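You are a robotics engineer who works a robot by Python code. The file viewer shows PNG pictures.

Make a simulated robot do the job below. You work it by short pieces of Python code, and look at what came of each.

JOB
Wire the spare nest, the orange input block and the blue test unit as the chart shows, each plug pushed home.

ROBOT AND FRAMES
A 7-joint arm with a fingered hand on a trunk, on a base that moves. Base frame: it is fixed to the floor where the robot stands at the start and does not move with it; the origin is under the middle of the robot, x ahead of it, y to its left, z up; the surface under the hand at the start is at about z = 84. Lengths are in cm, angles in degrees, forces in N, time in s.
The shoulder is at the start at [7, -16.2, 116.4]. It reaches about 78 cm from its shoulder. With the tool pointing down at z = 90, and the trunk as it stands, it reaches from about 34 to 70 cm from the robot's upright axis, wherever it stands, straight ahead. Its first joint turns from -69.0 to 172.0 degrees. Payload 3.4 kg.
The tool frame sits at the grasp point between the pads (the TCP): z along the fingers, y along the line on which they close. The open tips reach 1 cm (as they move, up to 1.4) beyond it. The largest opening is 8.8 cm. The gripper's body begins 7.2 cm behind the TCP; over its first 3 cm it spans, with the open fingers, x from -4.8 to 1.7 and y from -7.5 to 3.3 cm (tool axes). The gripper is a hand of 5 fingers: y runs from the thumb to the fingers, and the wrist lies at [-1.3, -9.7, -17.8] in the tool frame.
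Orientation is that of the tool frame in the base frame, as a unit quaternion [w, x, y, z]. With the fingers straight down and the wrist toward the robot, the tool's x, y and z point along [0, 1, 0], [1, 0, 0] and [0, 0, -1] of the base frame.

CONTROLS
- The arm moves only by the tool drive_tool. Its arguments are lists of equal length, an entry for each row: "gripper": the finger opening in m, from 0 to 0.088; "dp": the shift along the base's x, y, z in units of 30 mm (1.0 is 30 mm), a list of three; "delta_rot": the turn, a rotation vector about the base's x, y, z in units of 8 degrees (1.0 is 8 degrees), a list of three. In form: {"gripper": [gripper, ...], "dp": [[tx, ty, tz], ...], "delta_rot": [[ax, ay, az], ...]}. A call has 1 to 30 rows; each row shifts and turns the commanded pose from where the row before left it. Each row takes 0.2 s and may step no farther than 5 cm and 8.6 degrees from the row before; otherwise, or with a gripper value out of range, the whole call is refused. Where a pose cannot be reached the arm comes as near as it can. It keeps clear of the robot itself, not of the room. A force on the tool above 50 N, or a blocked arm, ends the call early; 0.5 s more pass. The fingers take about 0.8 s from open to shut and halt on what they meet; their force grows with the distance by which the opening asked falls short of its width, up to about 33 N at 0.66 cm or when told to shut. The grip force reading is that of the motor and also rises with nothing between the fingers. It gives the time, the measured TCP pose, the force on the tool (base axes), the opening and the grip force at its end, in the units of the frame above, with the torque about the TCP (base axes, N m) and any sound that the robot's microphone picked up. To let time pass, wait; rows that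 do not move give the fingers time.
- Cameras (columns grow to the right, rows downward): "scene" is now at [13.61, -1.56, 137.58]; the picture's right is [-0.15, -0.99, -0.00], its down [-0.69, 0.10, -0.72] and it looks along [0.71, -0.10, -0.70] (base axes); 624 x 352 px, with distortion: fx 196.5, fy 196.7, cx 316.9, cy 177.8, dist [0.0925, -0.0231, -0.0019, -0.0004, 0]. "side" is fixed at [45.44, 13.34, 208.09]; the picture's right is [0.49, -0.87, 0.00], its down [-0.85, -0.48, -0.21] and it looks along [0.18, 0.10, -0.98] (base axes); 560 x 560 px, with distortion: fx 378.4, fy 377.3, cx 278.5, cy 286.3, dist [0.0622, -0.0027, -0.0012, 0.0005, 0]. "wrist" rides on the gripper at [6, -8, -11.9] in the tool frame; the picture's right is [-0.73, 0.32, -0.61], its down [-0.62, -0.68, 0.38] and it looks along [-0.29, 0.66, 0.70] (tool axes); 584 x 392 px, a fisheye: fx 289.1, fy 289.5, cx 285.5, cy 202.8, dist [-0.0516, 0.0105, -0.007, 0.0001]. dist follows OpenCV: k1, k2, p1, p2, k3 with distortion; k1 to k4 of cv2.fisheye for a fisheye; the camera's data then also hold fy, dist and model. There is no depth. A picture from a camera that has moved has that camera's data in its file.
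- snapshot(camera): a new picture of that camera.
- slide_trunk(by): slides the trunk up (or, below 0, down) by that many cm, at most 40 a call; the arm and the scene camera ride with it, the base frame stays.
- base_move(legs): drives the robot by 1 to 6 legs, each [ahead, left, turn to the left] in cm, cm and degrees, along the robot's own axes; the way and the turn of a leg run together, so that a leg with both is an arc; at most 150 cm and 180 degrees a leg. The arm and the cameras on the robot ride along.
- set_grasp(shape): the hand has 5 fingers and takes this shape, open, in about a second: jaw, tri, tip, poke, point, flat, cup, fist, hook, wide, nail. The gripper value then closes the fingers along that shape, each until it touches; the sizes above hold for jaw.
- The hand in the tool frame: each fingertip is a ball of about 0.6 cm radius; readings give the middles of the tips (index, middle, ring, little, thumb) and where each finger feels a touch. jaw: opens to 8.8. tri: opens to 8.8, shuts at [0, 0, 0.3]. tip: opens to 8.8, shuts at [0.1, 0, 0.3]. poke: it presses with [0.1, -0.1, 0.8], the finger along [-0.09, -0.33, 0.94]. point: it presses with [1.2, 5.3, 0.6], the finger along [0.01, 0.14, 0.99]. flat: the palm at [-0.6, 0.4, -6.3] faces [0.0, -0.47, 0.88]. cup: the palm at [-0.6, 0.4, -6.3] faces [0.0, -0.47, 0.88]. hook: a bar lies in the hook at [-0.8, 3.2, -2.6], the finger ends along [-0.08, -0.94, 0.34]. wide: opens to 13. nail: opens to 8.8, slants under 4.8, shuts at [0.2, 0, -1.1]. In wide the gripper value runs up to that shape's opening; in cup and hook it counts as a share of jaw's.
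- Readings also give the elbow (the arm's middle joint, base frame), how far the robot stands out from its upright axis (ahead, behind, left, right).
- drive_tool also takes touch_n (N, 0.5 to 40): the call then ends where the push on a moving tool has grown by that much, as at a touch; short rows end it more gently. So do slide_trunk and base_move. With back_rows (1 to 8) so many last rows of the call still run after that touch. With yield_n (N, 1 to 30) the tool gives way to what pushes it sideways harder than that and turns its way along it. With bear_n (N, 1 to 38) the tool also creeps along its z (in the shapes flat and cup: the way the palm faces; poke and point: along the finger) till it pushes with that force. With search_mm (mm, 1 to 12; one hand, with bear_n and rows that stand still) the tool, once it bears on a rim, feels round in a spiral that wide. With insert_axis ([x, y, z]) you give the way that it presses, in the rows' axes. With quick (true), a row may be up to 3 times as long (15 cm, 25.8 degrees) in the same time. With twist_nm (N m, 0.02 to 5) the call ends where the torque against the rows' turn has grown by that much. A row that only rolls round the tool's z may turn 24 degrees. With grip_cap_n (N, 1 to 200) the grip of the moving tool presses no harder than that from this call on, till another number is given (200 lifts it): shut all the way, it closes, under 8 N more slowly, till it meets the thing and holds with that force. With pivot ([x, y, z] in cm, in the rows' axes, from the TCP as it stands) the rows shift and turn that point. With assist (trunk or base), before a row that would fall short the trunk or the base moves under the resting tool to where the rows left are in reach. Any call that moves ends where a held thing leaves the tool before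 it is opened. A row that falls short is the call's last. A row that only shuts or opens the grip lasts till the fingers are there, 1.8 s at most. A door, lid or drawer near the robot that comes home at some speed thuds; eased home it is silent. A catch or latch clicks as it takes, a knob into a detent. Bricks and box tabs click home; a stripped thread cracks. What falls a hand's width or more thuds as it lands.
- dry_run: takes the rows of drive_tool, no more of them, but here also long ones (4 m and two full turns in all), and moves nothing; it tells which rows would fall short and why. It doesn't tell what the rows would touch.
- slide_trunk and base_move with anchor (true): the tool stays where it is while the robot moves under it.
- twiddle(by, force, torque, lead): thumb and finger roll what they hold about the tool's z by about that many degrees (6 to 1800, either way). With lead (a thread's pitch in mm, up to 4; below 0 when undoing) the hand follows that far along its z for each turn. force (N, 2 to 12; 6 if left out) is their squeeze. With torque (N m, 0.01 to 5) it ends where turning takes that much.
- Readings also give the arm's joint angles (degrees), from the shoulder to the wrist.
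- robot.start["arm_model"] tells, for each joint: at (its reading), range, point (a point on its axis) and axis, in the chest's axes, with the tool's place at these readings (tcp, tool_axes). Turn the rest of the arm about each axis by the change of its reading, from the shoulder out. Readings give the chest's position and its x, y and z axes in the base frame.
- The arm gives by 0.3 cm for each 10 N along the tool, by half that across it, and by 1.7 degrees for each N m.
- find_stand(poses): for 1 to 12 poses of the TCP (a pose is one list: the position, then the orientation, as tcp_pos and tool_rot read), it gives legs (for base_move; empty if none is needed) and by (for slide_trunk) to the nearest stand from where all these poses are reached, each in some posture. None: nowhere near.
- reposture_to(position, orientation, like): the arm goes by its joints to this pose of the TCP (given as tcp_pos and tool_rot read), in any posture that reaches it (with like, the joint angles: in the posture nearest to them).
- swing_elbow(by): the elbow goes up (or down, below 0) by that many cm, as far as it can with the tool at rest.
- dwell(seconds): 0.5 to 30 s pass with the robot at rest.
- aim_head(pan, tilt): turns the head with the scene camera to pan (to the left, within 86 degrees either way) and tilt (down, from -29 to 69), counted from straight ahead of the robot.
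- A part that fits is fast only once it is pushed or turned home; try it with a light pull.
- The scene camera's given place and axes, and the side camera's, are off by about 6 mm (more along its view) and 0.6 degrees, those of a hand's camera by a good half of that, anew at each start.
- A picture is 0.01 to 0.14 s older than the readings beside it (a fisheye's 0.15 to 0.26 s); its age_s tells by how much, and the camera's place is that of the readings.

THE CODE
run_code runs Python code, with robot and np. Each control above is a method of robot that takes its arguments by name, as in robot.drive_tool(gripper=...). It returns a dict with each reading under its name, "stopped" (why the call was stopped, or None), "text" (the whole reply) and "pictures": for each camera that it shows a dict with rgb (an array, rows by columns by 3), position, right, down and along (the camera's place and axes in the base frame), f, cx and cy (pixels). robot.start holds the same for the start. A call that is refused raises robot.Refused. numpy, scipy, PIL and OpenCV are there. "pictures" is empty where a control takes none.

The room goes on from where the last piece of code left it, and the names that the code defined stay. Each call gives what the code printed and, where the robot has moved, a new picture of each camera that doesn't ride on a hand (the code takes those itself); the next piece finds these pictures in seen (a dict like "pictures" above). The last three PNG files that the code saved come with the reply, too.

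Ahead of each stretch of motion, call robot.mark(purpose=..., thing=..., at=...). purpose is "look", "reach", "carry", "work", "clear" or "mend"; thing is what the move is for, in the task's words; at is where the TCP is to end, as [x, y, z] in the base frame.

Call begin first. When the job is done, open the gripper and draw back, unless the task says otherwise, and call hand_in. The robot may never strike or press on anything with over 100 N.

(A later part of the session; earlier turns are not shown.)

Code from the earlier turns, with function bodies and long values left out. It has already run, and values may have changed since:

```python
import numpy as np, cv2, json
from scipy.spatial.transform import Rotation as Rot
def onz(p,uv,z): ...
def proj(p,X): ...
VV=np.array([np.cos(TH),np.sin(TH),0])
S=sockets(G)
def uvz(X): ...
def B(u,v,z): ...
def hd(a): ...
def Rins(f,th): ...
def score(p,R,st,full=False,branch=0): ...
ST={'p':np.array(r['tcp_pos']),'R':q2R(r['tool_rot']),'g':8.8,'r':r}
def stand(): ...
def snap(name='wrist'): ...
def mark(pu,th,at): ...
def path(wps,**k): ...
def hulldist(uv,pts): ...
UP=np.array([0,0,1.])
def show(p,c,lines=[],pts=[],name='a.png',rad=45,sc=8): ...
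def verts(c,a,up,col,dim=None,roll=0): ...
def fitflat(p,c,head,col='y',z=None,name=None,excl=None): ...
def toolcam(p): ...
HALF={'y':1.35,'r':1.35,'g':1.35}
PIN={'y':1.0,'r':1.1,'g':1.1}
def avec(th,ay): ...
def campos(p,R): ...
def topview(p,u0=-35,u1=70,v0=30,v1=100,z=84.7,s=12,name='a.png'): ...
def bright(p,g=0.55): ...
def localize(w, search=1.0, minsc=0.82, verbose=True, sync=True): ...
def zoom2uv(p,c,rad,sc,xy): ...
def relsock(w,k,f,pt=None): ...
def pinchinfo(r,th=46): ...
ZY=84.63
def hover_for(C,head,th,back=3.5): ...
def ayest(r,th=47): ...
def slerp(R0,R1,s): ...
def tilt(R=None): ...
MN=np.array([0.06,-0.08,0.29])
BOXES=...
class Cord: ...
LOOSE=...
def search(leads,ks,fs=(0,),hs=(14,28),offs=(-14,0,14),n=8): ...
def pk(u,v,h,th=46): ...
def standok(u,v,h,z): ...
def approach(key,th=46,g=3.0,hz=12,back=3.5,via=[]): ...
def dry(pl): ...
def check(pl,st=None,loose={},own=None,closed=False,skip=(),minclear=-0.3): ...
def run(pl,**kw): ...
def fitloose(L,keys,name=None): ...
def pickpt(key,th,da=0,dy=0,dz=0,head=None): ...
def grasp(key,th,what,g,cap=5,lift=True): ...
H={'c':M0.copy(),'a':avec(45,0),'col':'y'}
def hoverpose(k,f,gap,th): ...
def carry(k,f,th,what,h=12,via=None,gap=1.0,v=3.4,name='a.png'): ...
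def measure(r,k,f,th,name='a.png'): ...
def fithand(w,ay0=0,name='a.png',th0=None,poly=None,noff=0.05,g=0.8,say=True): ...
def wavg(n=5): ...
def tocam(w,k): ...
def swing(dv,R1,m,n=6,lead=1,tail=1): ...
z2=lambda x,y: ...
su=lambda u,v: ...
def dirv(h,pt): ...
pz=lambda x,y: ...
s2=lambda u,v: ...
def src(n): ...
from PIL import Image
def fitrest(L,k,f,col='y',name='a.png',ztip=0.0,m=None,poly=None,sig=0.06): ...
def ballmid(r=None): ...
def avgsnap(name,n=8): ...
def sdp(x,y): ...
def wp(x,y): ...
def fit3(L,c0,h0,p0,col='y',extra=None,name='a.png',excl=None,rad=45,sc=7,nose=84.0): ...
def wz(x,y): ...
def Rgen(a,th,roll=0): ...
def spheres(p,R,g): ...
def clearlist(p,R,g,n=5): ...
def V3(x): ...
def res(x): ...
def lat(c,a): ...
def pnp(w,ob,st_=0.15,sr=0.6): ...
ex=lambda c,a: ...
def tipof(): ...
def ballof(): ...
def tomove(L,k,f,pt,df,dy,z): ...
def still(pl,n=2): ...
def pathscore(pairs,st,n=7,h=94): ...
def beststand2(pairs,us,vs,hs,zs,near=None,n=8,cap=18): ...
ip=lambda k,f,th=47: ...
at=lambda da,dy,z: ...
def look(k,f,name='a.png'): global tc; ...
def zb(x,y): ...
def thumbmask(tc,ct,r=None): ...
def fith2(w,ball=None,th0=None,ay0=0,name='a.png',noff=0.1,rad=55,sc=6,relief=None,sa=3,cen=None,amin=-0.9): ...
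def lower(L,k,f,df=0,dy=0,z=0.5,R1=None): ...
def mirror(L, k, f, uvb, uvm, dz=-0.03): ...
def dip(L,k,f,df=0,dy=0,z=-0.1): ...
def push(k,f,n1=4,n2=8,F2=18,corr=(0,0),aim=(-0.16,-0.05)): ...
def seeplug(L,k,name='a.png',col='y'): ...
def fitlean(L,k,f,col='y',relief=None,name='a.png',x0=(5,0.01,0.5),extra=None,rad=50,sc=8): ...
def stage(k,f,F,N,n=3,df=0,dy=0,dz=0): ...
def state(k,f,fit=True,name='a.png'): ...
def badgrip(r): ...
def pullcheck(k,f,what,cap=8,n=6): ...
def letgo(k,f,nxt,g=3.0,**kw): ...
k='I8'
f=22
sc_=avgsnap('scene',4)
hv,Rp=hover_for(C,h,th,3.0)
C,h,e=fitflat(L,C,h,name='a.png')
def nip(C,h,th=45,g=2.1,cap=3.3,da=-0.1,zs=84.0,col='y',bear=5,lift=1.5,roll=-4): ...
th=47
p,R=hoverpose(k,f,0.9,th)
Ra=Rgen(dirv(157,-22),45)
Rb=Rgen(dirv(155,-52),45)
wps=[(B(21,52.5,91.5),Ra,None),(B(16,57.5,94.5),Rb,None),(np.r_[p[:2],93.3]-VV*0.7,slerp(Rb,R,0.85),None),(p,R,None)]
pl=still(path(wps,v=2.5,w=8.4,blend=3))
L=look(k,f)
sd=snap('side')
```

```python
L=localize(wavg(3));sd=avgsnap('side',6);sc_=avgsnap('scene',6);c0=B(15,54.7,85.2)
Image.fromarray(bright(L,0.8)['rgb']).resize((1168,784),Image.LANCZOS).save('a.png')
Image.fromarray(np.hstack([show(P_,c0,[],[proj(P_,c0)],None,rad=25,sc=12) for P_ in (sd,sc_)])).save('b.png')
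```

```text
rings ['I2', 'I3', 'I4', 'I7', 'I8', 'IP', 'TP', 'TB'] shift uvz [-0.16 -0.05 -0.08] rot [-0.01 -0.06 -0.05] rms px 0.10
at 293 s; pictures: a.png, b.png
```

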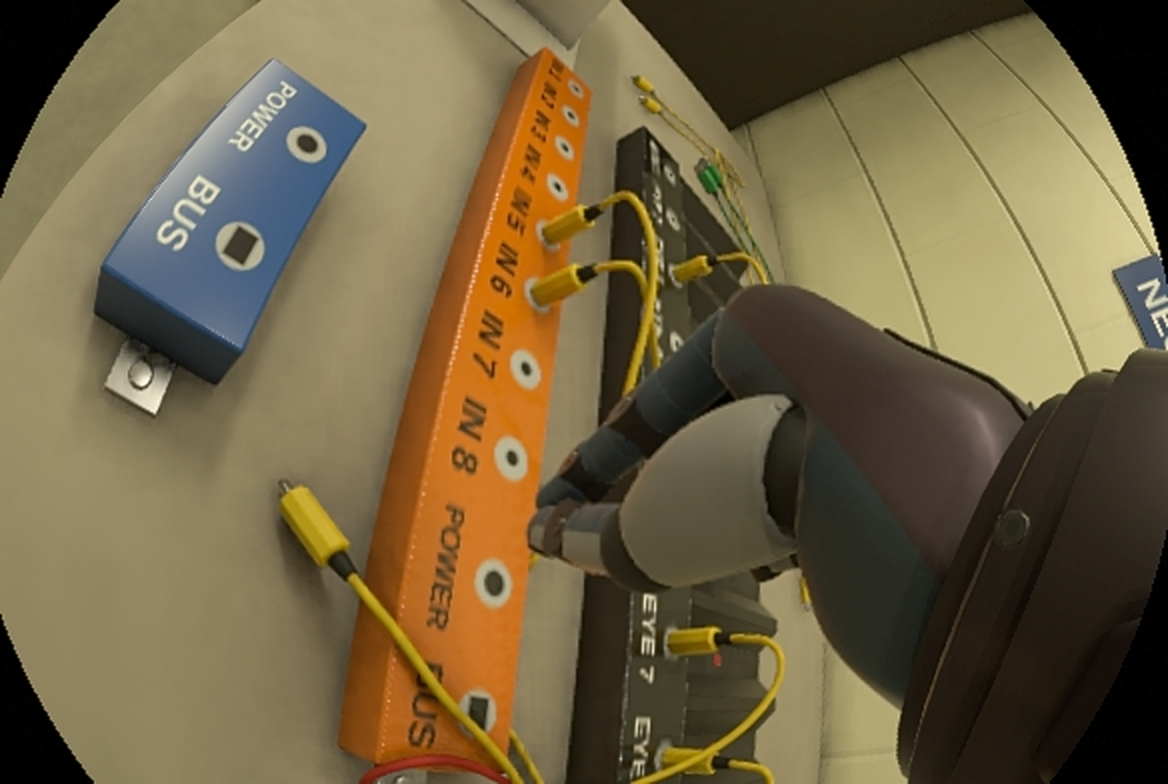

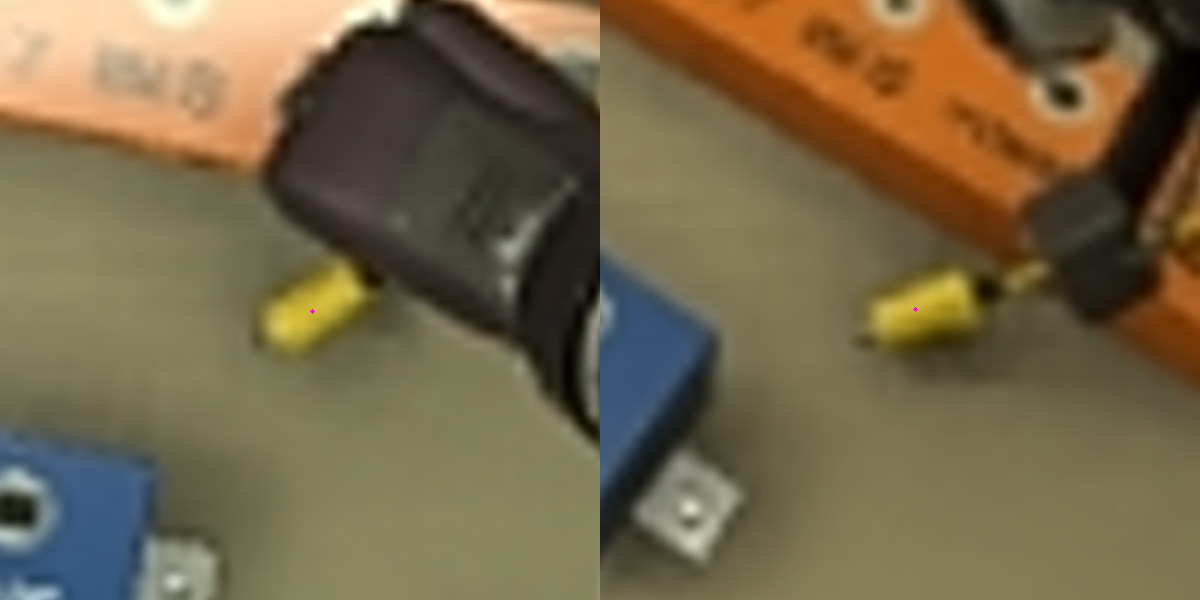

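```python
pp=np.array([wp(286,487),wp(351,576)]);ps=zoom2uv(sd,c0,25,12,(315,310));pc=zoom2uv(sc_,c0,25,12,(322,309))
ex=lambda c,a:np.r_[((proj(L,[c+a*2.02,c-a*2.35])-pp)/0.6).ravel(),(proj(sd,c)[0]-ps)/0.3,(proj(sc_,c)[0]-pc)/0.3]
Cn,an,x=fit3(L,B(15.1,54.7,85.2),135,-22,extra=ex)
for th_ in (45,50,55):
    R=Rgen(an,th_,0);print(th_,[np.round(q).tolist() for q in score(Cn-R@MN,R,stand(),True)],clearlist(Cn-R@MN,R,2.1))
```

```text
centre [15.27 54.81 85.38] head 129.6 pitch -34.6 W 1.32 cost 15.0
45 [23.0, [50.0, 59.0, -86.0, 118.0, 19.0, -56.0, 89.0], 90.0] [(0.52, 'idip', 0), (0.67, 'itip', 5), (0.71, 'ttip', 5), (1.01, 'rpip', 0), (1.02, 'mpip', 0)]
50 [22.0, [79.0, 52.0, -122.0, 119.0, 17.0, -57.0, 108.0], 110.0] [(0.61, 'idip', 0), (0.67, 'itip', 5), (0.71, 'ttip', 5), (1.2, 'mpip', 0), (1.21, 'ipip', 0)]
55 [16.0, [84.0, 47.0, -128.0, 119.0, 19.0, -61.0, 110.0], 115.0] [(0.67, 'itip', 5), (0.7, 'idip', 0), (0.72, 'ttip', 5), (1.27, 'ipip', 0), (1.37, 'mpip', 0)]
at 293 s; pictures: a.png
```

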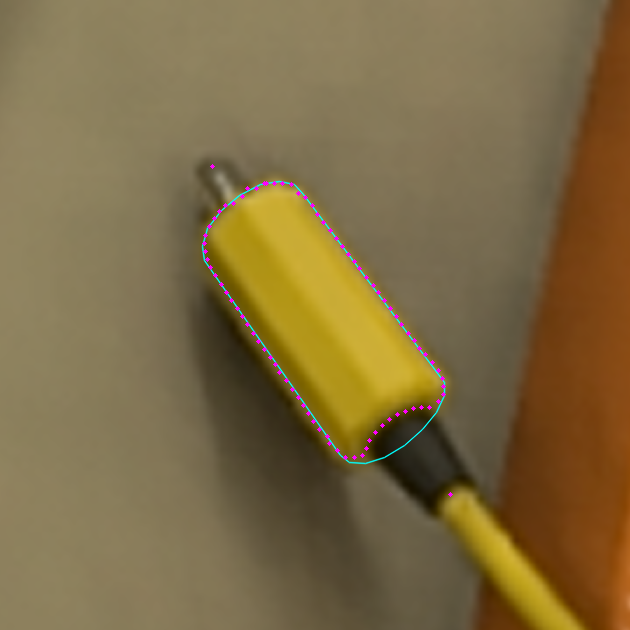

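```python
th=46;Rn=Rgen(dirv(130,-32),th,0);tg=Cn-Rn@MN;hv=tg-Rn@np.array([0,0.4,3.0])
pl=still(path([(hv+[0,0,2],slerp(ST['R'],Rn,0.85),2.1),(hv,Rn,2.1)],v=1.8,w=8,blend=1.5));check(pl)
mark('mend','dropped yellow plug for IN 8',tg);r=run(pl);L0=L;L=localize(wavg(3))
V=proj(L,verts(Cn,an,UP,'y'));show(bright(L,0.75),Cn,[hulldist(V,np.zeros((1,2)))[1]],[proj(L,[Cn+an*2.02,Cn-an*2.35])],'a.png',rad=50,sc=8)
```

```text
n 8 min score 21.3 clear (1.4, 'itip/0') at row 5
t 294.8 uvz [16.19 54.85 88.74] err [-0.14 -0.2   0.15] [-0.01 -0.15 -0.2 ] F [0.2, 0.7, 0.5] open 1.95 0.0 q [ 46.  62. -77. 124.  23. -59.  84.] stop None
   | mean force: [-0.12, -0.06, 0.28]
   | joints allow a turn about the tool's z of: [90.0, -40.0]
rings ['I3', 'I4', 'I7', 'I8', 'TP', 'TB'] shift uvz [-0.25  0.08 -0.09] rot [ 0.01  0.02 -0.02] rms px 0.07
at 295 s; pictures: scene, side, a.png
```

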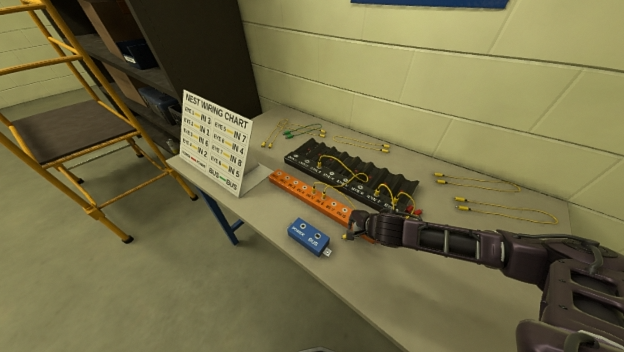

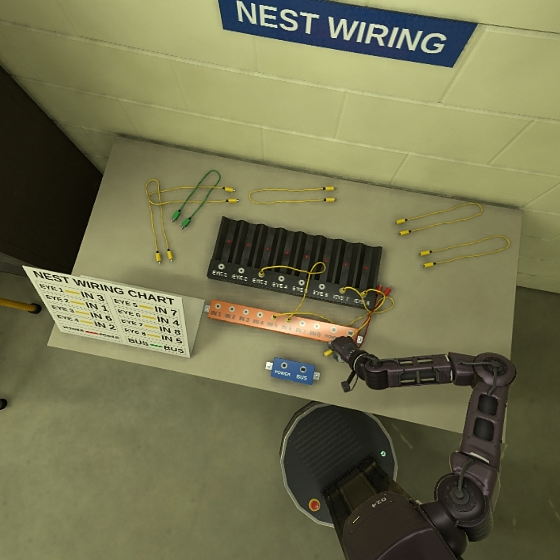

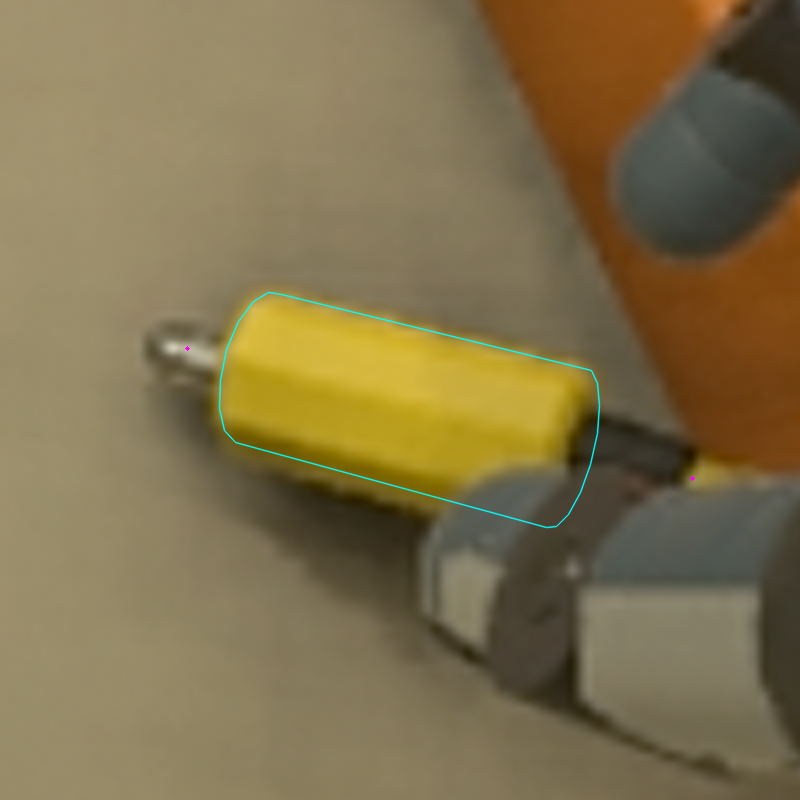

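```python
Cn=Cn+an*0.05-[0,0,0.03];tg=Cn-an*0.15-Rn@MN;p0=ST['p'].copy()
pl=still([(p0+(tg-p0)*s,Rn,2.1) for s in (0.35,0.7,0.9,1)]);assert dry(pl);r=run(pl)
L=localize(wavg(3));n_=Rn@np.cross(avec(th,0),[0,1.,0]);e=L['t']+L['Rt']@MN-Cn;print('meet-centre a,y,f',np.round([e@an,e@Rn[:,1],e@n_],2))
V=proj(L,verts(Cn,an,UP,'y'));show(bright(L,0.75),Cn,[hulldist(V,np.zeros((1,2)))[1]],[proj(L,[Cn+an*2.02,Cn-an*2.35])],'a.png',rad=50,sc=7)
p1=ST['p']-n_*(e@n_)-Rn[:,1]*(e@Rn[:,1]);r=run([(p1,ST['R'],0)]*4,grip_cap_n=4);pinchinfo(r,th)
```

```text
t 296.1 uvz [15.62 54.86 85.75] err [-0.06 -0.28  0.07] [-0.05 -0.26 -0.21] F [0.4, -0.3, 0.7] open 1.95 0.1 q [ 44.  59. -79. 119.  19. -56.  86.] stop None
   | mean force: [-0.15, -0.12, -0.3]
   | joints allow a turn about the tool's z of: [30.0, -40.0]
rings ['E4', 'E5', 'E6', 'I4', 'I7', 'I8', 'TP', 'TB'] shift uvz [-0.26  0.01 -0.13] rot [-0.    0.04  0.01] rms px 0.15
meet-centre a,y,f [-0.08 -0.06  0.03]
t 297.5 uvz [15.57 54.97 85.77] err [ 0.08 -0.23  0.13] [-0.08 -0.02  0.06] F [0.6, 0.0, 0.0] open 0.69 4.0 q [ 44.  59. -79. 119.  19. -56.  86.] stop None
   | mean force: [-0.25, -0.25, 0.14]
   | touch: [[0.01, 0.59, 0.46], -, -, -, [-0.01, -0.72, 0.3]]
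   | joints allow a turn about the tool's z of: [30.0, -40.0]
   index centre f 0.13 y 1.01 a -0.01 contact-centre f 0.05 y -0.42 a 0.09
   thumb centre f 0.08 y -1.16 a -0.11 contact-centre f 0.01 y 0.44 a 0.06
at 298 s; pictures: scene, side, a.png
```

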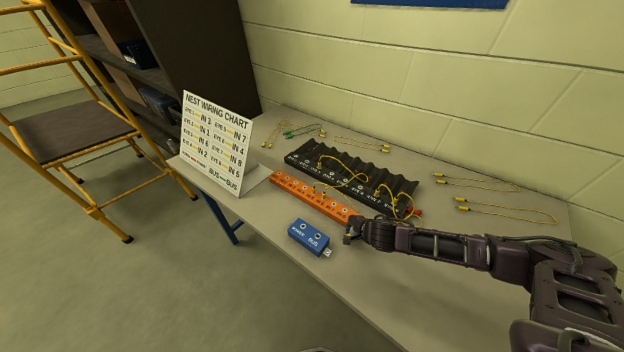

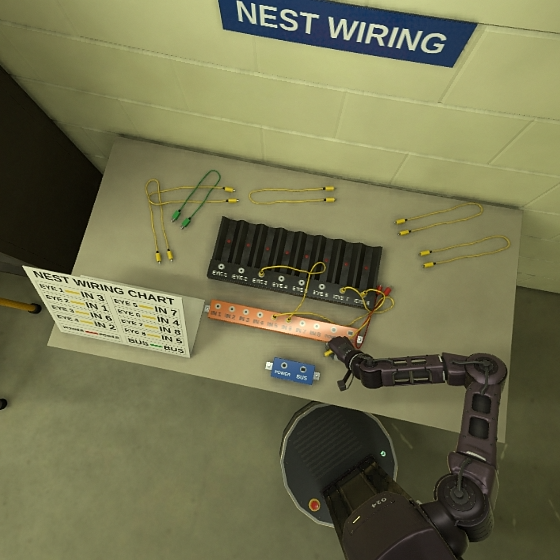

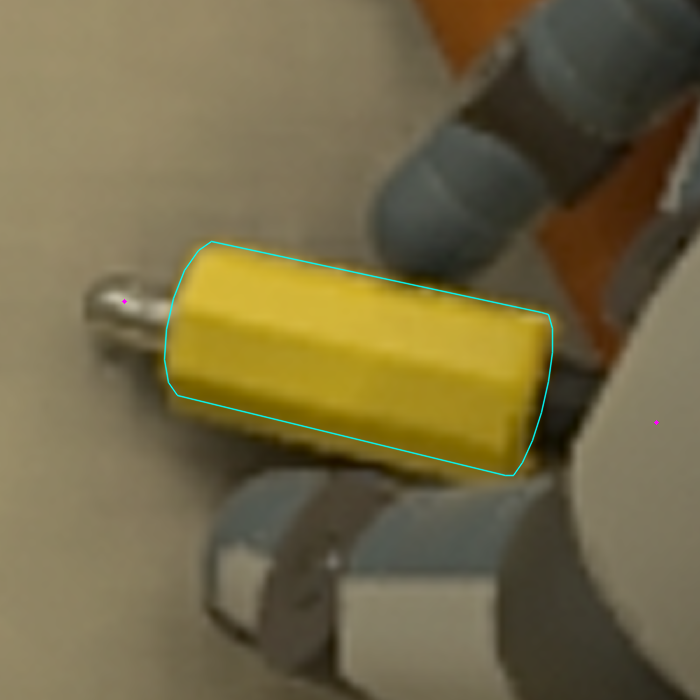

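```python
def Rhpr(h,p,ro,th=46): return Rgen(dirv(h,-min(p,89.9)),th,-ro*np.sign(th))
print(np.degrees(Rot.from_matrix(Rhpr(118,90,90)@Rins(28,46).T).magnitude()))
H.update(c=np.array([0.1,-0.08,0.42]),a=avec(44,0));k='I8';f=26;th=46
p,R=hoverpose(k,f,0.9,th);p0=ST['p'].copy()
wps=[(p0+[0,0,1.5],Rhpr(130,30,8),None),(B(14,55.5,91),Rhpr(128,28,42),None),(B(11.5,58.5,93),Rhpr(122,42,72),None),(np.r_[p[:2],92.8],Rhpr(117,72,87),None),(p,R,None)]
pl=still(path(wps,v=2.2,w=8.4,blend=2))
check(pl,closed=True);print([round(campos(p_,R_)[2]) for p_,R_,_ in pl])
mark('carry','yellow plug to IN 8',p)
r=run(pl)
L=look(k,f)
```

```text
0.09999999999999713
n 18 min score 23.8 clear (1.1, 'idip/0') at row 0
[100, 100, 99, 98, 97, 96, 95, 94, 93, 93, 93, 94, 94, 95, 95, 95, 95, 95]
t 301.2 uvz [10.11 61.97 90.6 ] err [ 0.23 -0.17  0.1 ] [-0.57  0.09  0.09] F [0.1, -0.6, -0.2] open 0.63 3.9 q [  81.   56. -119.  110.   -5.  -28.   34.] stop None
   | mean force: [0.47, -0.77, -0.79]
   | touch: [[-0.04, 0.5, 0.36], -, -, -, [-0.13, -0.72, 0.32]]
   | joints allow a turn about the tool's z of: [150.0, -30.0]
   index centre f 0.13 y 1.01 a -0.01 contact-centre f 0.01 y -0.51 a -0.01
   thumb centre f 0.08 y -1.16 a -0.11 contact-centre f 0.11 y 0.44 a -0.01
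rings ['E5', 'E6', 'I7', 'I8', 'IP', 'TP'] shift uvz [-0.17 -0.07 -0.23] rot [-0.01  0.    0.06] rms px 0.09
ay [-2.6 -4.3]
at 303 s; pictures: scene, side, a.png
```

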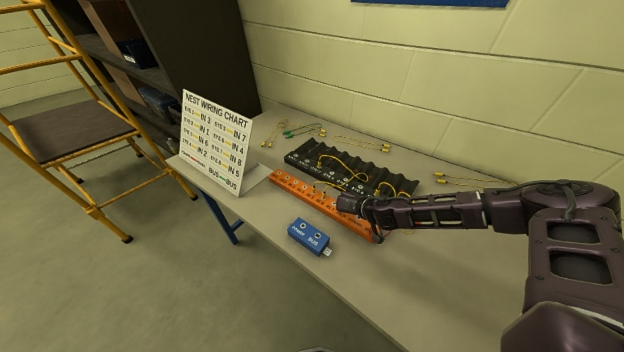

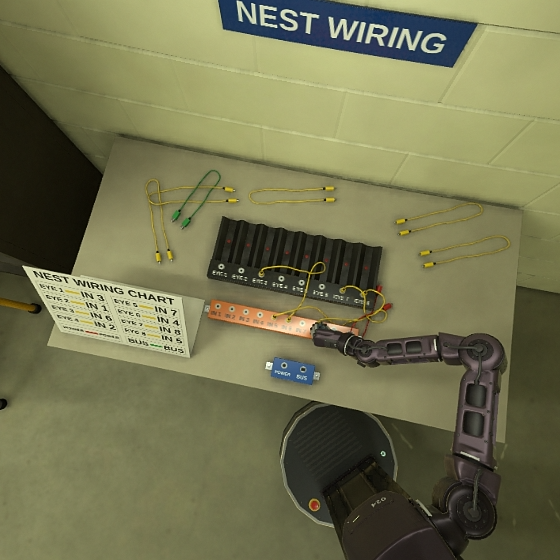

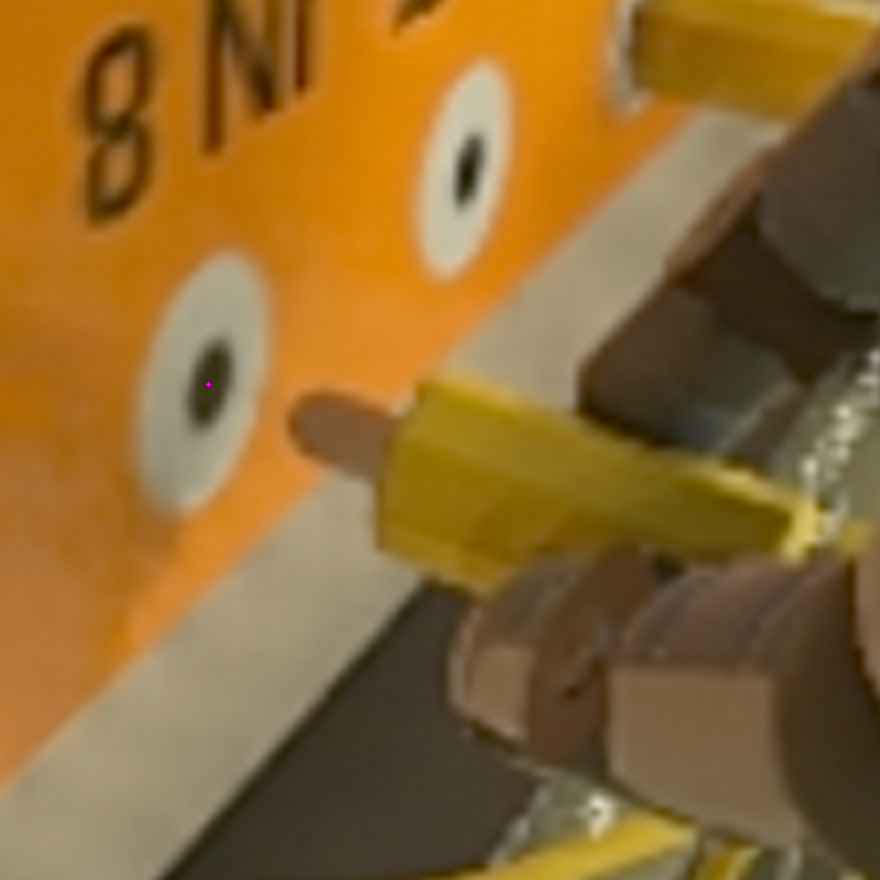

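```python
import inspect
names=['path','still','run','go','grip','check','dry','tostand','trunk','mark','Rpick','Rins','Rgen','Rhpr','slerp','dirv','avec','score','best_stand','beststand2','pk','ip','standok','handclear','clearlist','campos','snap','avgsnap','wsnap','wavg','localize','pnp','toolcam','bright','show','topview','proj','onz','rays','zoom2uv','wp','verts','hulldist','fitflat','fitloose','fit3','fith2','fitlean','fitstand','seeplug','plugcheck','look','zb','mirror','tipof','ballof','ballmid','pinchinfo','ayest','relsock','Fsock','tilt','hover_for','nip','hoverpose','tomove','lower','dip','swing','stage','state','badgrip','pullcheck','letgo','stand']
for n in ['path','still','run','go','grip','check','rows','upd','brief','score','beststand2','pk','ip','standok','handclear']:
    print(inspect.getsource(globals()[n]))
LOOSE.pop('B1',None)
x=fith2(L,zb(325,428),50,-3,sa=2.5)
print(relsock(L,k,f,ballof()), tilt())
```

```text
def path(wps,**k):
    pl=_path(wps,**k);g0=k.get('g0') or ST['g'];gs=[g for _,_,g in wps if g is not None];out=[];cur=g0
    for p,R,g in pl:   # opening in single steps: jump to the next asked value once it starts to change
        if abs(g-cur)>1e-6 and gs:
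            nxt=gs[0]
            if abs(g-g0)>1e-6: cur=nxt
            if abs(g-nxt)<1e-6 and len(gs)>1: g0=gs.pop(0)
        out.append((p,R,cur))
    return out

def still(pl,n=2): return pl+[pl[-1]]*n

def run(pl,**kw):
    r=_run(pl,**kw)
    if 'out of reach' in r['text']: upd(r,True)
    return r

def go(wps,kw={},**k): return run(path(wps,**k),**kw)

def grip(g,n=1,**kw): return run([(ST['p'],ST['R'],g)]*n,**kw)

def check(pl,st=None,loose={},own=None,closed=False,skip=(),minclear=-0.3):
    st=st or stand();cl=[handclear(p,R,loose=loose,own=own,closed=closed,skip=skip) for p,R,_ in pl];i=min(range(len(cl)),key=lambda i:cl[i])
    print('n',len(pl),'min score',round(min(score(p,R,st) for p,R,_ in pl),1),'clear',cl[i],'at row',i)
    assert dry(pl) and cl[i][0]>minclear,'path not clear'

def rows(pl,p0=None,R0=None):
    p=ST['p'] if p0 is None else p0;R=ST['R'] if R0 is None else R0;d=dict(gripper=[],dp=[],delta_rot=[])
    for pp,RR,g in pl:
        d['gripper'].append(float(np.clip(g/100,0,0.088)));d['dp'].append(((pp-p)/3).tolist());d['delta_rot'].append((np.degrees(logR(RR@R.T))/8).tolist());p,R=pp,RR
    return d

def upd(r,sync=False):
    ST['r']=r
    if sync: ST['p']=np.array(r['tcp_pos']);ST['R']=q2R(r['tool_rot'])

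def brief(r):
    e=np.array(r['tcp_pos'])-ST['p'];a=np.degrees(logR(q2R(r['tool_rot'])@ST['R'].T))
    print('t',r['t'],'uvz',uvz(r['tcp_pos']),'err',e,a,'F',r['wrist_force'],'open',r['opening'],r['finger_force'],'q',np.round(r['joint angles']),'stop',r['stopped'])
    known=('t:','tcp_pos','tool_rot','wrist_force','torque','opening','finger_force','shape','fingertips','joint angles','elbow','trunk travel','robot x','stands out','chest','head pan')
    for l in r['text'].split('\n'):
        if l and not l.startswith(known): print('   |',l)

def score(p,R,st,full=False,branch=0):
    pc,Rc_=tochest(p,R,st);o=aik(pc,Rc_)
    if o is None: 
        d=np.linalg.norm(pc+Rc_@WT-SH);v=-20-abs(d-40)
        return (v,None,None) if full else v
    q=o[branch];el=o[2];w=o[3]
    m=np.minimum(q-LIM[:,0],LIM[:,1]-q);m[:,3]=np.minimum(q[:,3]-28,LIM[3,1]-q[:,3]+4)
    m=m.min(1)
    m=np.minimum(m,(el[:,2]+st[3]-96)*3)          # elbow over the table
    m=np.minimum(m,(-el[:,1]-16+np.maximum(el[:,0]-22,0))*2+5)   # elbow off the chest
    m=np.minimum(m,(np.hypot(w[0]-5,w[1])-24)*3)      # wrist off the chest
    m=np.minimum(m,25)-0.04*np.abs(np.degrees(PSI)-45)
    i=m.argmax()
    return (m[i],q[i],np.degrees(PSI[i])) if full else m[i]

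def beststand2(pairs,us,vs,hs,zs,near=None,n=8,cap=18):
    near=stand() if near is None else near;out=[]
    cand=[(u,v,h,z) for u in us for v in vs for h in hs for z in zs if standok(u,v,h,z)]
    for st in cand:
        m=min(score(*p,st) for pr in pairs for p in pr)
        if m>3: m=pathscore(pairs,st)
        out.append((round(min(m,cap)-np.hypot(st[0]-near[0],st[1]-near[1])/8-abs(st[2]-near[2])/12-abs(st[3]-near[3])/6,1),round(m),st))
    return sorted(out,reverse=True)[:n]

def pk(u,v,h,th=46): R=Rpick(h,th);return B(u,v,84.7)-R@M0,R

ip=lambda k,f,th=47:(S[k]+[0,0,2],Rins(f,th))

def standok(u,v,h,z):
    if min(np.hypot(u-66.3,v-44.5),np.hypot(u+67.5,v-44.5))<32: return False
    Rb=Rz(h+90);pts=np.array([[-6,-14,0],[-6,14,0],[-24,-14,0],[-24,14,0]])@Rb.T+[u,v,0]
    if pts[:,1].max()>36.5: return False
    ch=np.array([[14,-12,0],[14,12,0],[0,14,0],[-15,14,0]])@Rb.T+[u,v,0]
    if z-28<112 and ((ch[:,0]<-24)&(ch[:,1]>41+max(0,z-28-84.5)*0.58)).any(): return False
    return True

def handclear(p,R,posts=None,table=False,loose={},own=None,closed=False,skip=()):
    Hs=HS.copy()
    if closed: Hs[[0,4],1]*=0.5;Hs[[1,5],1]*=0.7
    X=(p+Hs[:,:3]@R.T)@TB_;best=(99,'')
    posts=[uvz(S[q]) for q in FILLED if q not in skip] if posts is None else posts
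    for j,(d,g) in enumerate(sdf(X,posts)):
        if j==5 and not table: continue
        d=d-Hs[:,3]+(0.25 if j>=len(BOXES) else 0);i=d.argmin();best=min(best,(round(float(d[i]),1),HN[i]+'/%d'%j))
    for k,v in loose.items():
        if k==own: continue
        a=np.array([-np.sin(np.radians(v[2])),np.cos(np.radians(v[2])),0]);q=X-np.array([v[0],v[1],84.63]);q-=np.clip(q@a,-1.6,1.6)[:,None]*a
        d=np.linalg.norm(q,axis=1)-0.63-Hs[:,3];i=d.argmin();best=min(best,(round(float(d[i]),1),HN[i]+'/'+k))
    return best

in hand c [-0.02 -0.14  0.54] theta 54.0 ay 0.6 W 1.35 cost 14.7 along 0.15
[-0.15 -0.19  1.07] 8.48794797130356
at 303 s; pictures: a.png
```

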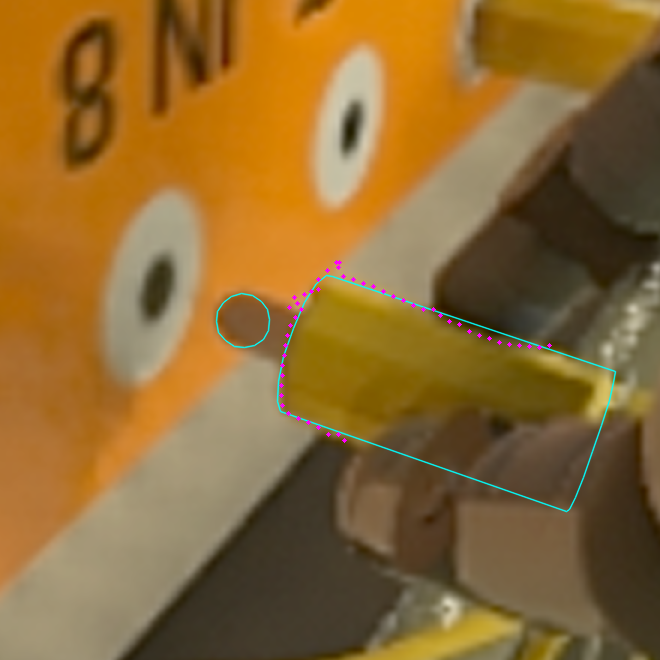

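```python
th=52
R1=Rins(f,th)
pl=lower(L,k,f,0,0,0.5,R1)
print(clearlist(pl[-1][0]-[0,0,1.2],R1,1.3), campos(pl[-1][0]-[0,0,1.2],R1))
mark('carry','yellow plug to IN8',pl[-1][0])
check(pl,closed=True)
run(pl);L=look(k,f)
print(relsock(L,k,f,ballof()),tilt())
```

```text
[(0.71, 'itip', 0), (0.78, 'ttip', 0), (1.48, 'idip', 0), (1.66, 'tip', 0), (2.34, 'ipip', 0)] [23.83 53.04 91.44]
n 4 min score 24.0 clear (1.9, 'itip/0') at row 1
t 304.1 uvz [10.   61.7  89.96] err [ 0.01 -0.14  0.16] [-0.07  0.05  0.04] F [-0.6, 0.6, 0.1] open 0.6 4.3 q [  73.   57. -113.  111.  -17.  -33.   37.] stop None
   | mean force: [0.42, 0.48, 0.27]
   | touch: [[0.0, 0.56, 0.49], -, -, -, [-0.09, -0.7, 0.32]]
   | joints allow a turn about the tool's z of: [160.0, -40.0]
   index centre f 0.13 y 1.01 a -0.02 contact-centre f 0.09 y -0.45 a 0.10
   thumb centre f 0.06 y -1.16 a -0.11 contact-centre f 0.08 y 0.46 a 0.01
rings ['E5', 'E6', 'I7', 'I8', 'IP', 'TP'] shift uvz [-0.12 -0.03 -0.21] rot [ 0.11 -0.06  0.04] rms px 0.09
ay [-2.4 -7.9]
[0.06 0.03 0.39] 2.0602897397207465
at 305 s; pictures: scene, side, a.png
```

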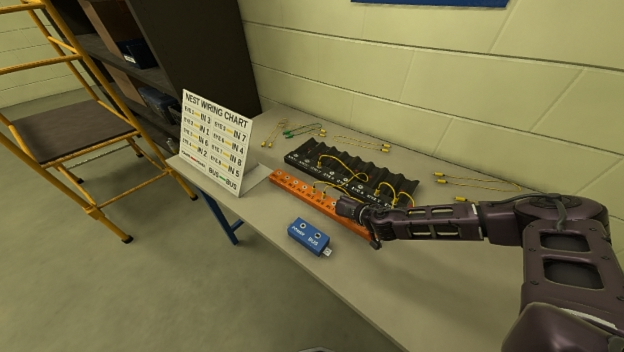

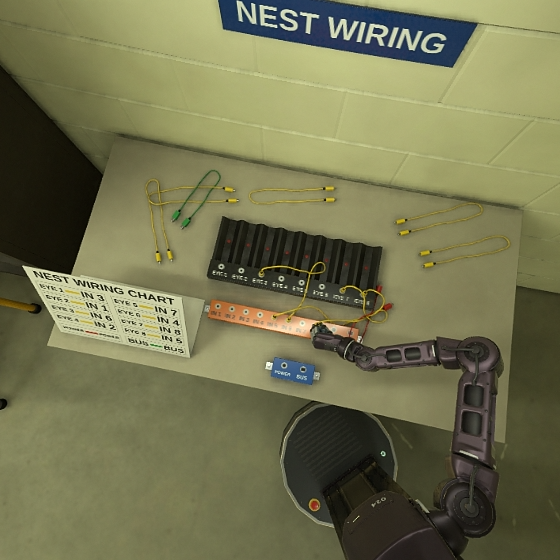

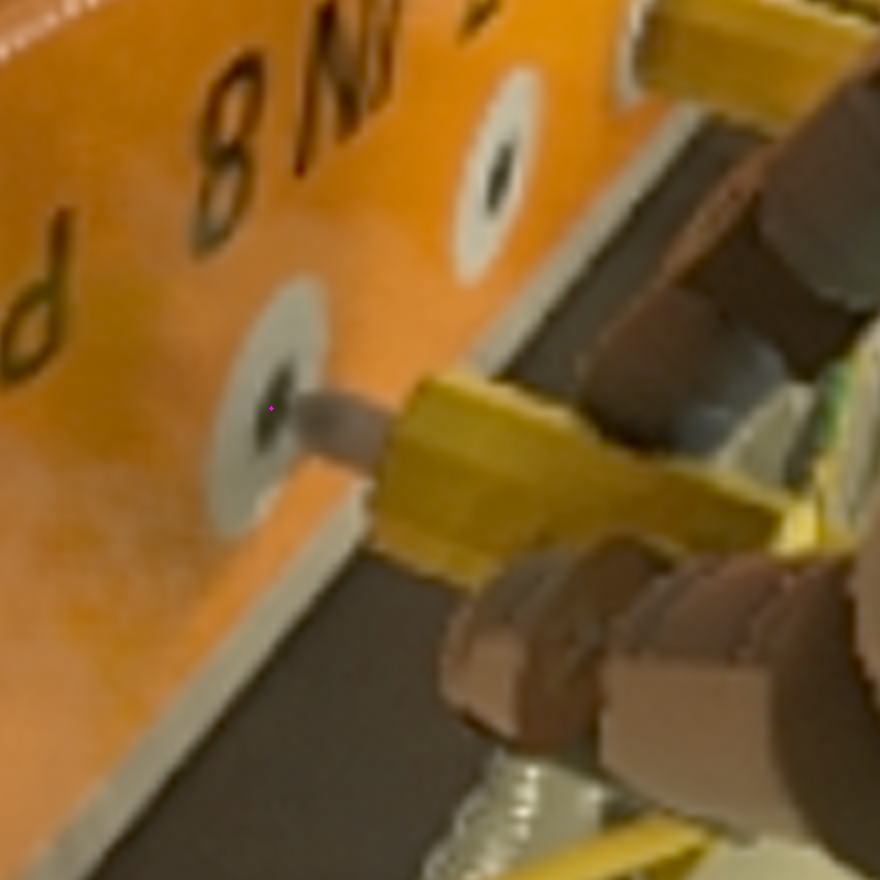

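```python
x=fith2(L,zb(325,426),53,-2,sa=2.5,name=None)
print(relsock(L,k,f,ballof()))
mark('work','yellow plug into IN8',ST['p']-[0,0,1])
L=dip(L,k,f,0,0,-0.15)
```

```text
in hand c [-0.01 -0.13  0.52] theta 53.7 ay 0.7 W 1.37 cost 24.1 along 0.15
[0.05 0.04 0.39]
t 305.6 uvz [10.01 61.59 89.54] err [-0.12 -0.17  0.39] [0.02 0.08 0.11] F [-0.4, -0.2, 3.2] open 0.53 4.1 q [  71.   56. -113.  110.  -18.  -33.   37.] stop None
   | mean force: [-0.83, -0.82, 3.87]
   | touch: [[-0.07, 0.61, 0.52], -, -, -, [-0.42, -0.78, 0.32]]
   | joints allow a turn about the tool's z of: [160.0, -160.0]
   index centre f 0.10 y 0.96 a 0.09 contact-centre f 0.19 y -0.35 a -0.05
   thumb centre f 0.25 y -1.20 a -0.25 contact-centre f 0.10 y 0.42 a -0.11
rings ['E6', 'I7', 'I8', 'IP'] shift uvz [-0.08 -0.02 -0.25] rot [ 0.14 -0.02 -0.04] rms px 0.10
F [-1.17 -0.03  3.87] model ball [-0.16  0.03 -0.05] pinch [-0.19  0.02  2.13]
at 306 s; pictures: scene, side, a.png
```

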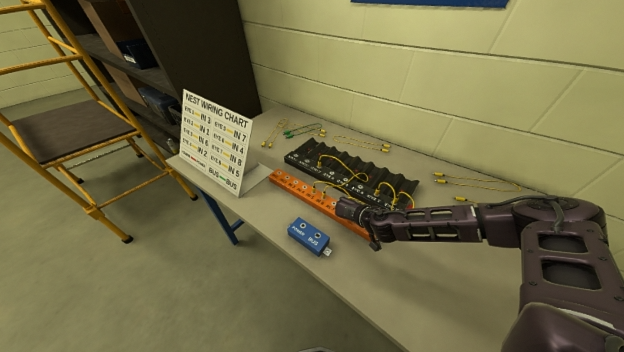

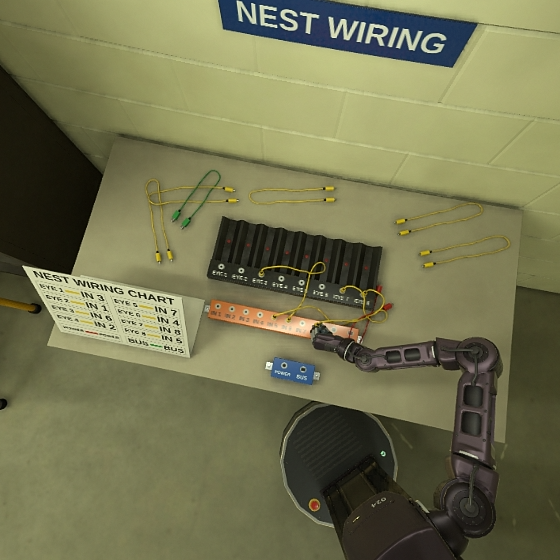

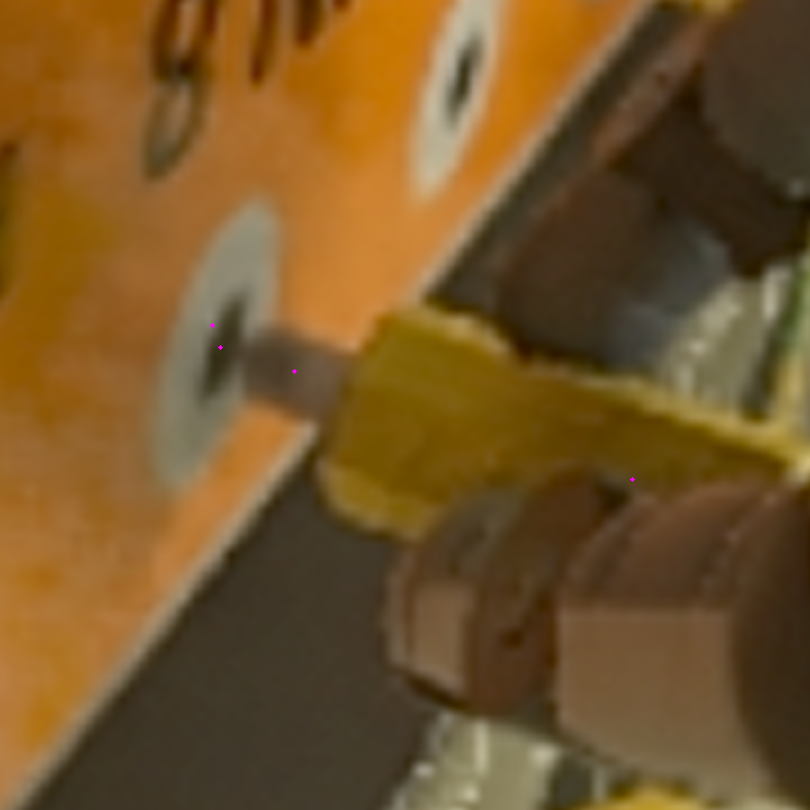

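```python
def za(x,y): return zoom2uv(L,S[k]+[0,0,1.3],45,9,(x,y))
im=show(bright(L,0.8),S[k]+[0,0,0.4],[],[proj(L,S[k]+np.outer([0,0.25],UP))],'a.png',rad=18,sc=24)
for xy in [(275,362),(272,362),(280,364)]:
    X=onz(L,za(*xy),S[k][2]+0.25)[0]-S[k];print(X@hd(f),X@hd(f+90))
d=L['position']-S[k];print(d@hd(f),d@hd(f+90),d[2])
tc=toolcam(L);x=fith2(L,za(275,362),53,-2,sa=4,name='b.png');print(relsock(L,k,f,ballof()),tilt())
```

```text
0.35121561663628603 0.22823201663800602
0.2966769750500486 0.1890305696979812
0.46180591242931934 0.2911177623193921
-13.382696293993192 -7.892813117868776 4.721962576859383
in hand c [-0.47 -0.15  0.5 ] theta 81.2 ay -12.3 W 1.36 cost 36.0 along -0.33
[-0.8  -0.44  0.61] 31.30531504658079
at 306 s; pictures: a.png, b.png
```

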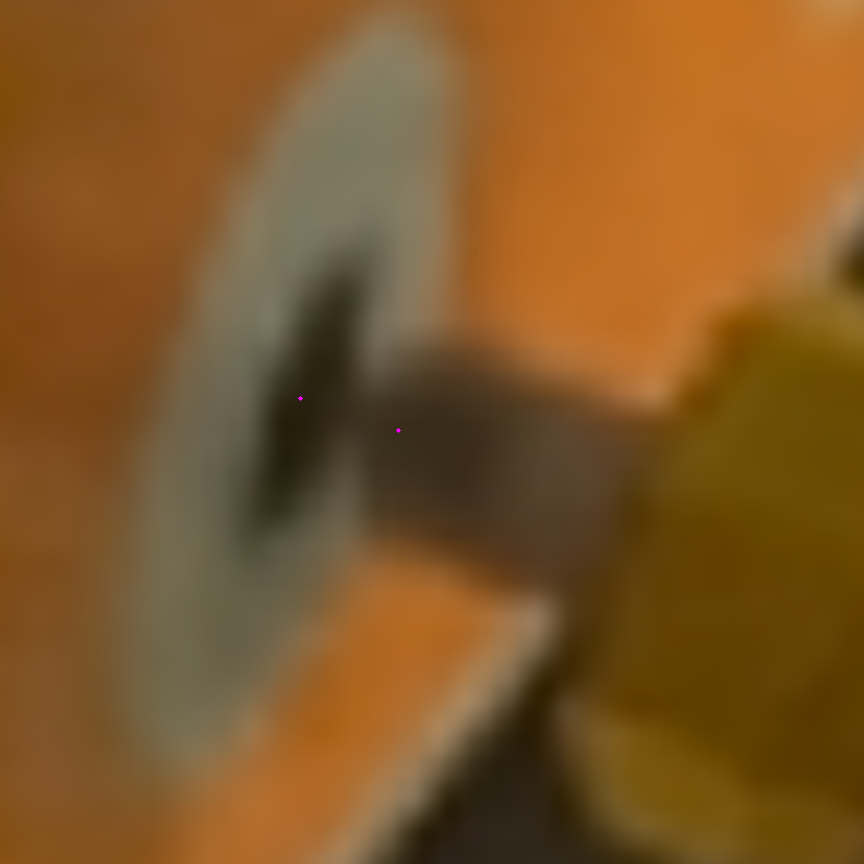

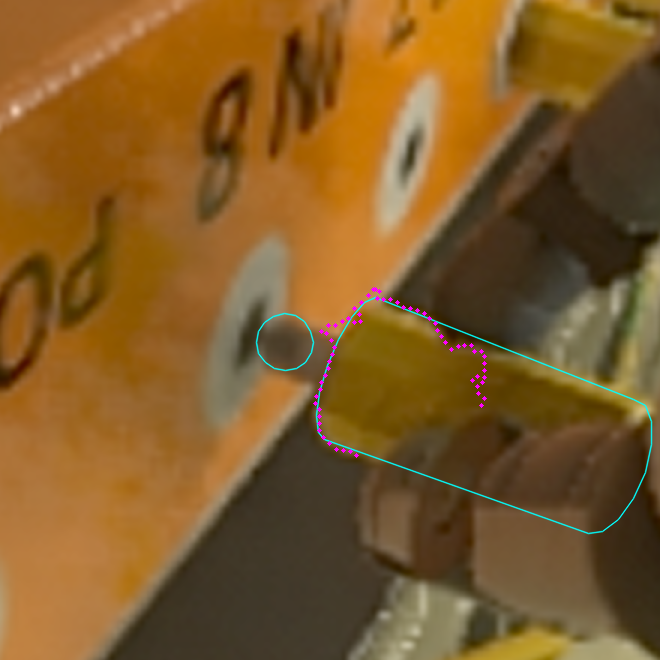

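```python
Xb=onz(L,za(275,362),S[k][2]+0.25)[0]
def setball(L,Xb,noff=0.15):
    b=L['Rt'].T@(Xb-L['t']);n=np.cross(avec(th,0),[0,1.,0])*np.sign(th);m=ballmid()+n*noff;a=b-m;a/=np.linalg.norm(a)
    H['a']=a;H['c']=b-a*(HALF[H['col']]+PIN[H['col']]-0.25);print('theta %.1f ay %.1f along %.2f'%(np.degrees(np.arctan2(a[0],a[2])),np.degrees(np.arcsin(a[1])),(H['c']-m)@a))
setball(L,Xb)
print(relsock(L,k,f,ballof()),tilt())
R=ST['R'];p0=ST['p'].copy();p1=tomove(L,k,f,ballof(),0,0,0.42)
mark('work','yellow plug into IN8',p1)
r=run(still([(p0+[0,0,0.25],R,0),(p1+[0,0,0.08],R,0),(p1,R,0)]));L=look(k,f)
print(relsock(L,k,f,ballof()),relsock(L,k,f,ballmid()))
```

```text
theta 40.4 ay 6.1 along -0.09
[0.35 0.23 0.25] 13.26156290103186
t 306.8 uvz [10.09 61.67 89.51] err [0.22 0.27 0.09] [-0.18  0.08  0.05] F [1.1, 0.0, -0.6] open 0.02 4.1 q [  71.   57. -113.  110.  -18.  -33.   37.] stop stopped in row 3: the held thing left the tool; the commanded pose is now the measured one
   | joints allow a turn about the tool's z of: [160.0, -40.0]
   | stopped in row 3: the held thing left the tool; the commanded pose is now the measured one
rings ['E5', 'E6', 'I7', 'I8', 'IP'] shift uvz [-0.03 -0.09 -0.23] rot [ 0.08 -0.01  0.01] rms px 0.05
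ay [-6.6]
[0.32 0.08 0.31] [-0.38  0.    2.1 ]
at 307 s; pictures: scene, side, a.png
```

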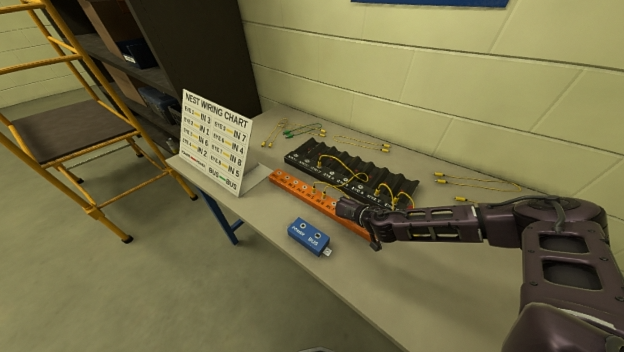

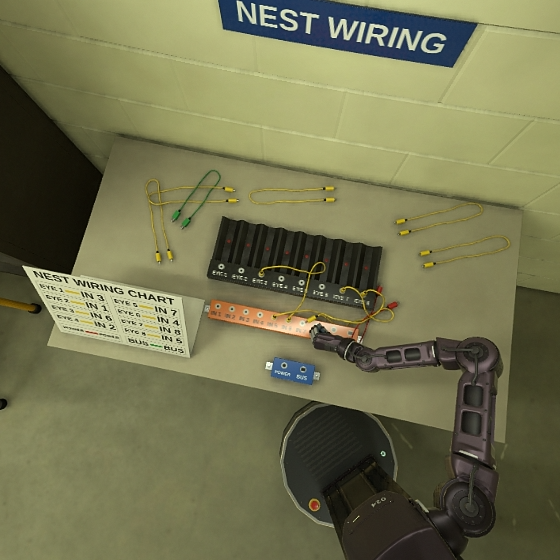

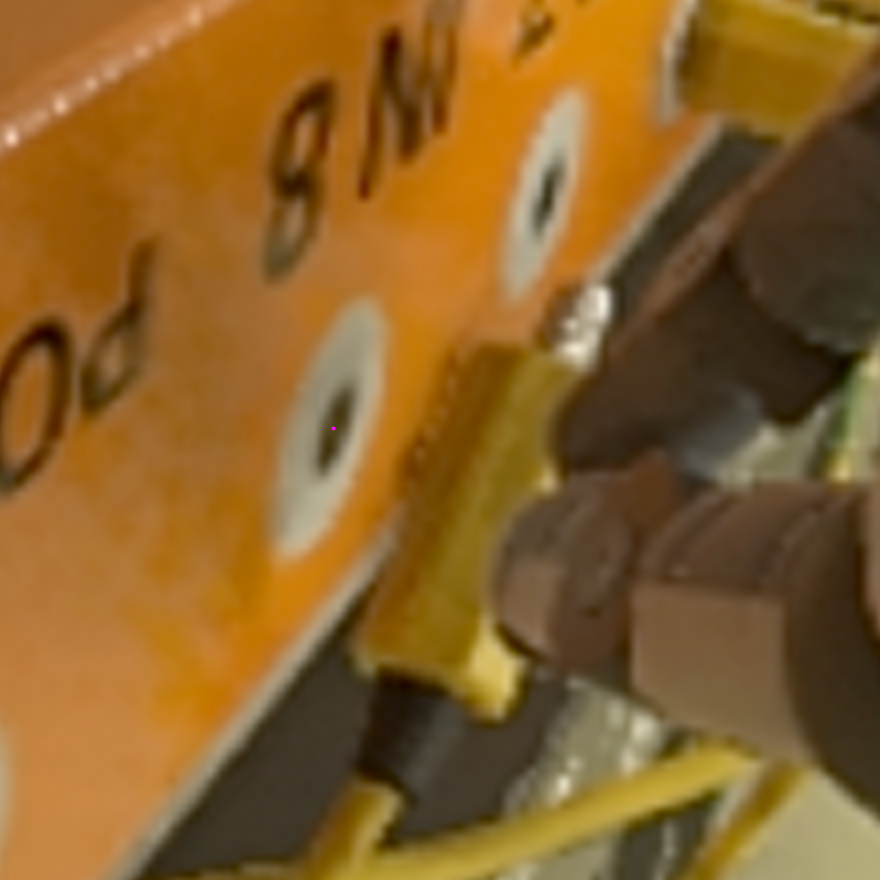

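```python
import linecache
ks=[q for q in linecache.cache if not q.startswith('/')]
print(len(ks),ks[:3],ks[-3:])
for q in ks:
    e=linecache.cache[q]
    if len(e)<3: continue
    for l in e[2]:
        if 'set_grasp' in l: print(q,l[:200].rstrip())
L=localize(wavg(4))
Image.fromarray(cv2.resize(bright(L,0.7)['rgb'],None,fx=2,fy=2,interpolation=cv2.INTER_CUBIC)).save('a.png')
sd=avgsnap('side',6);topview(sd,-5,45,45,90,86,20,'b.png')
print(BOXES)
```

```text
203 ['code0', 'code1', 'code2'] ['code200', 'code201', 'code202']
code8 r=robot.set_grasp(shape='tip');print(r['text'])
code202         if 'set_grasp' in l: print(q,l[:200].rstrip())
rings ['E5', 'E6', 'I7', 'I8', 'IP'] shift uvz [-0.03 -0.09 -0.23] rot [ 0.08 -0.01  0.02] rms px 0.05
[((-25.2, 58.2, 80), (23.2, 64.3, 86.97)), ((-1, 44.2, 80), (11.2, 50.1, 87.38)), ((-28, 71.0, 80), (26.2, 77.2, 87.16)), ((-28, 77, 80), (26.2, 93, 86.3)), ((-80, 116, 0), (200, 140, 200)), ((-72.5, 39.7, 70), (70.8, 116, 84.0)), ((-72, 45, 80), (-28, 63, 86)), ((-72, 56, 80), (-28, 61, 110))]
at 307 s; pictures: a.png, b.png
```

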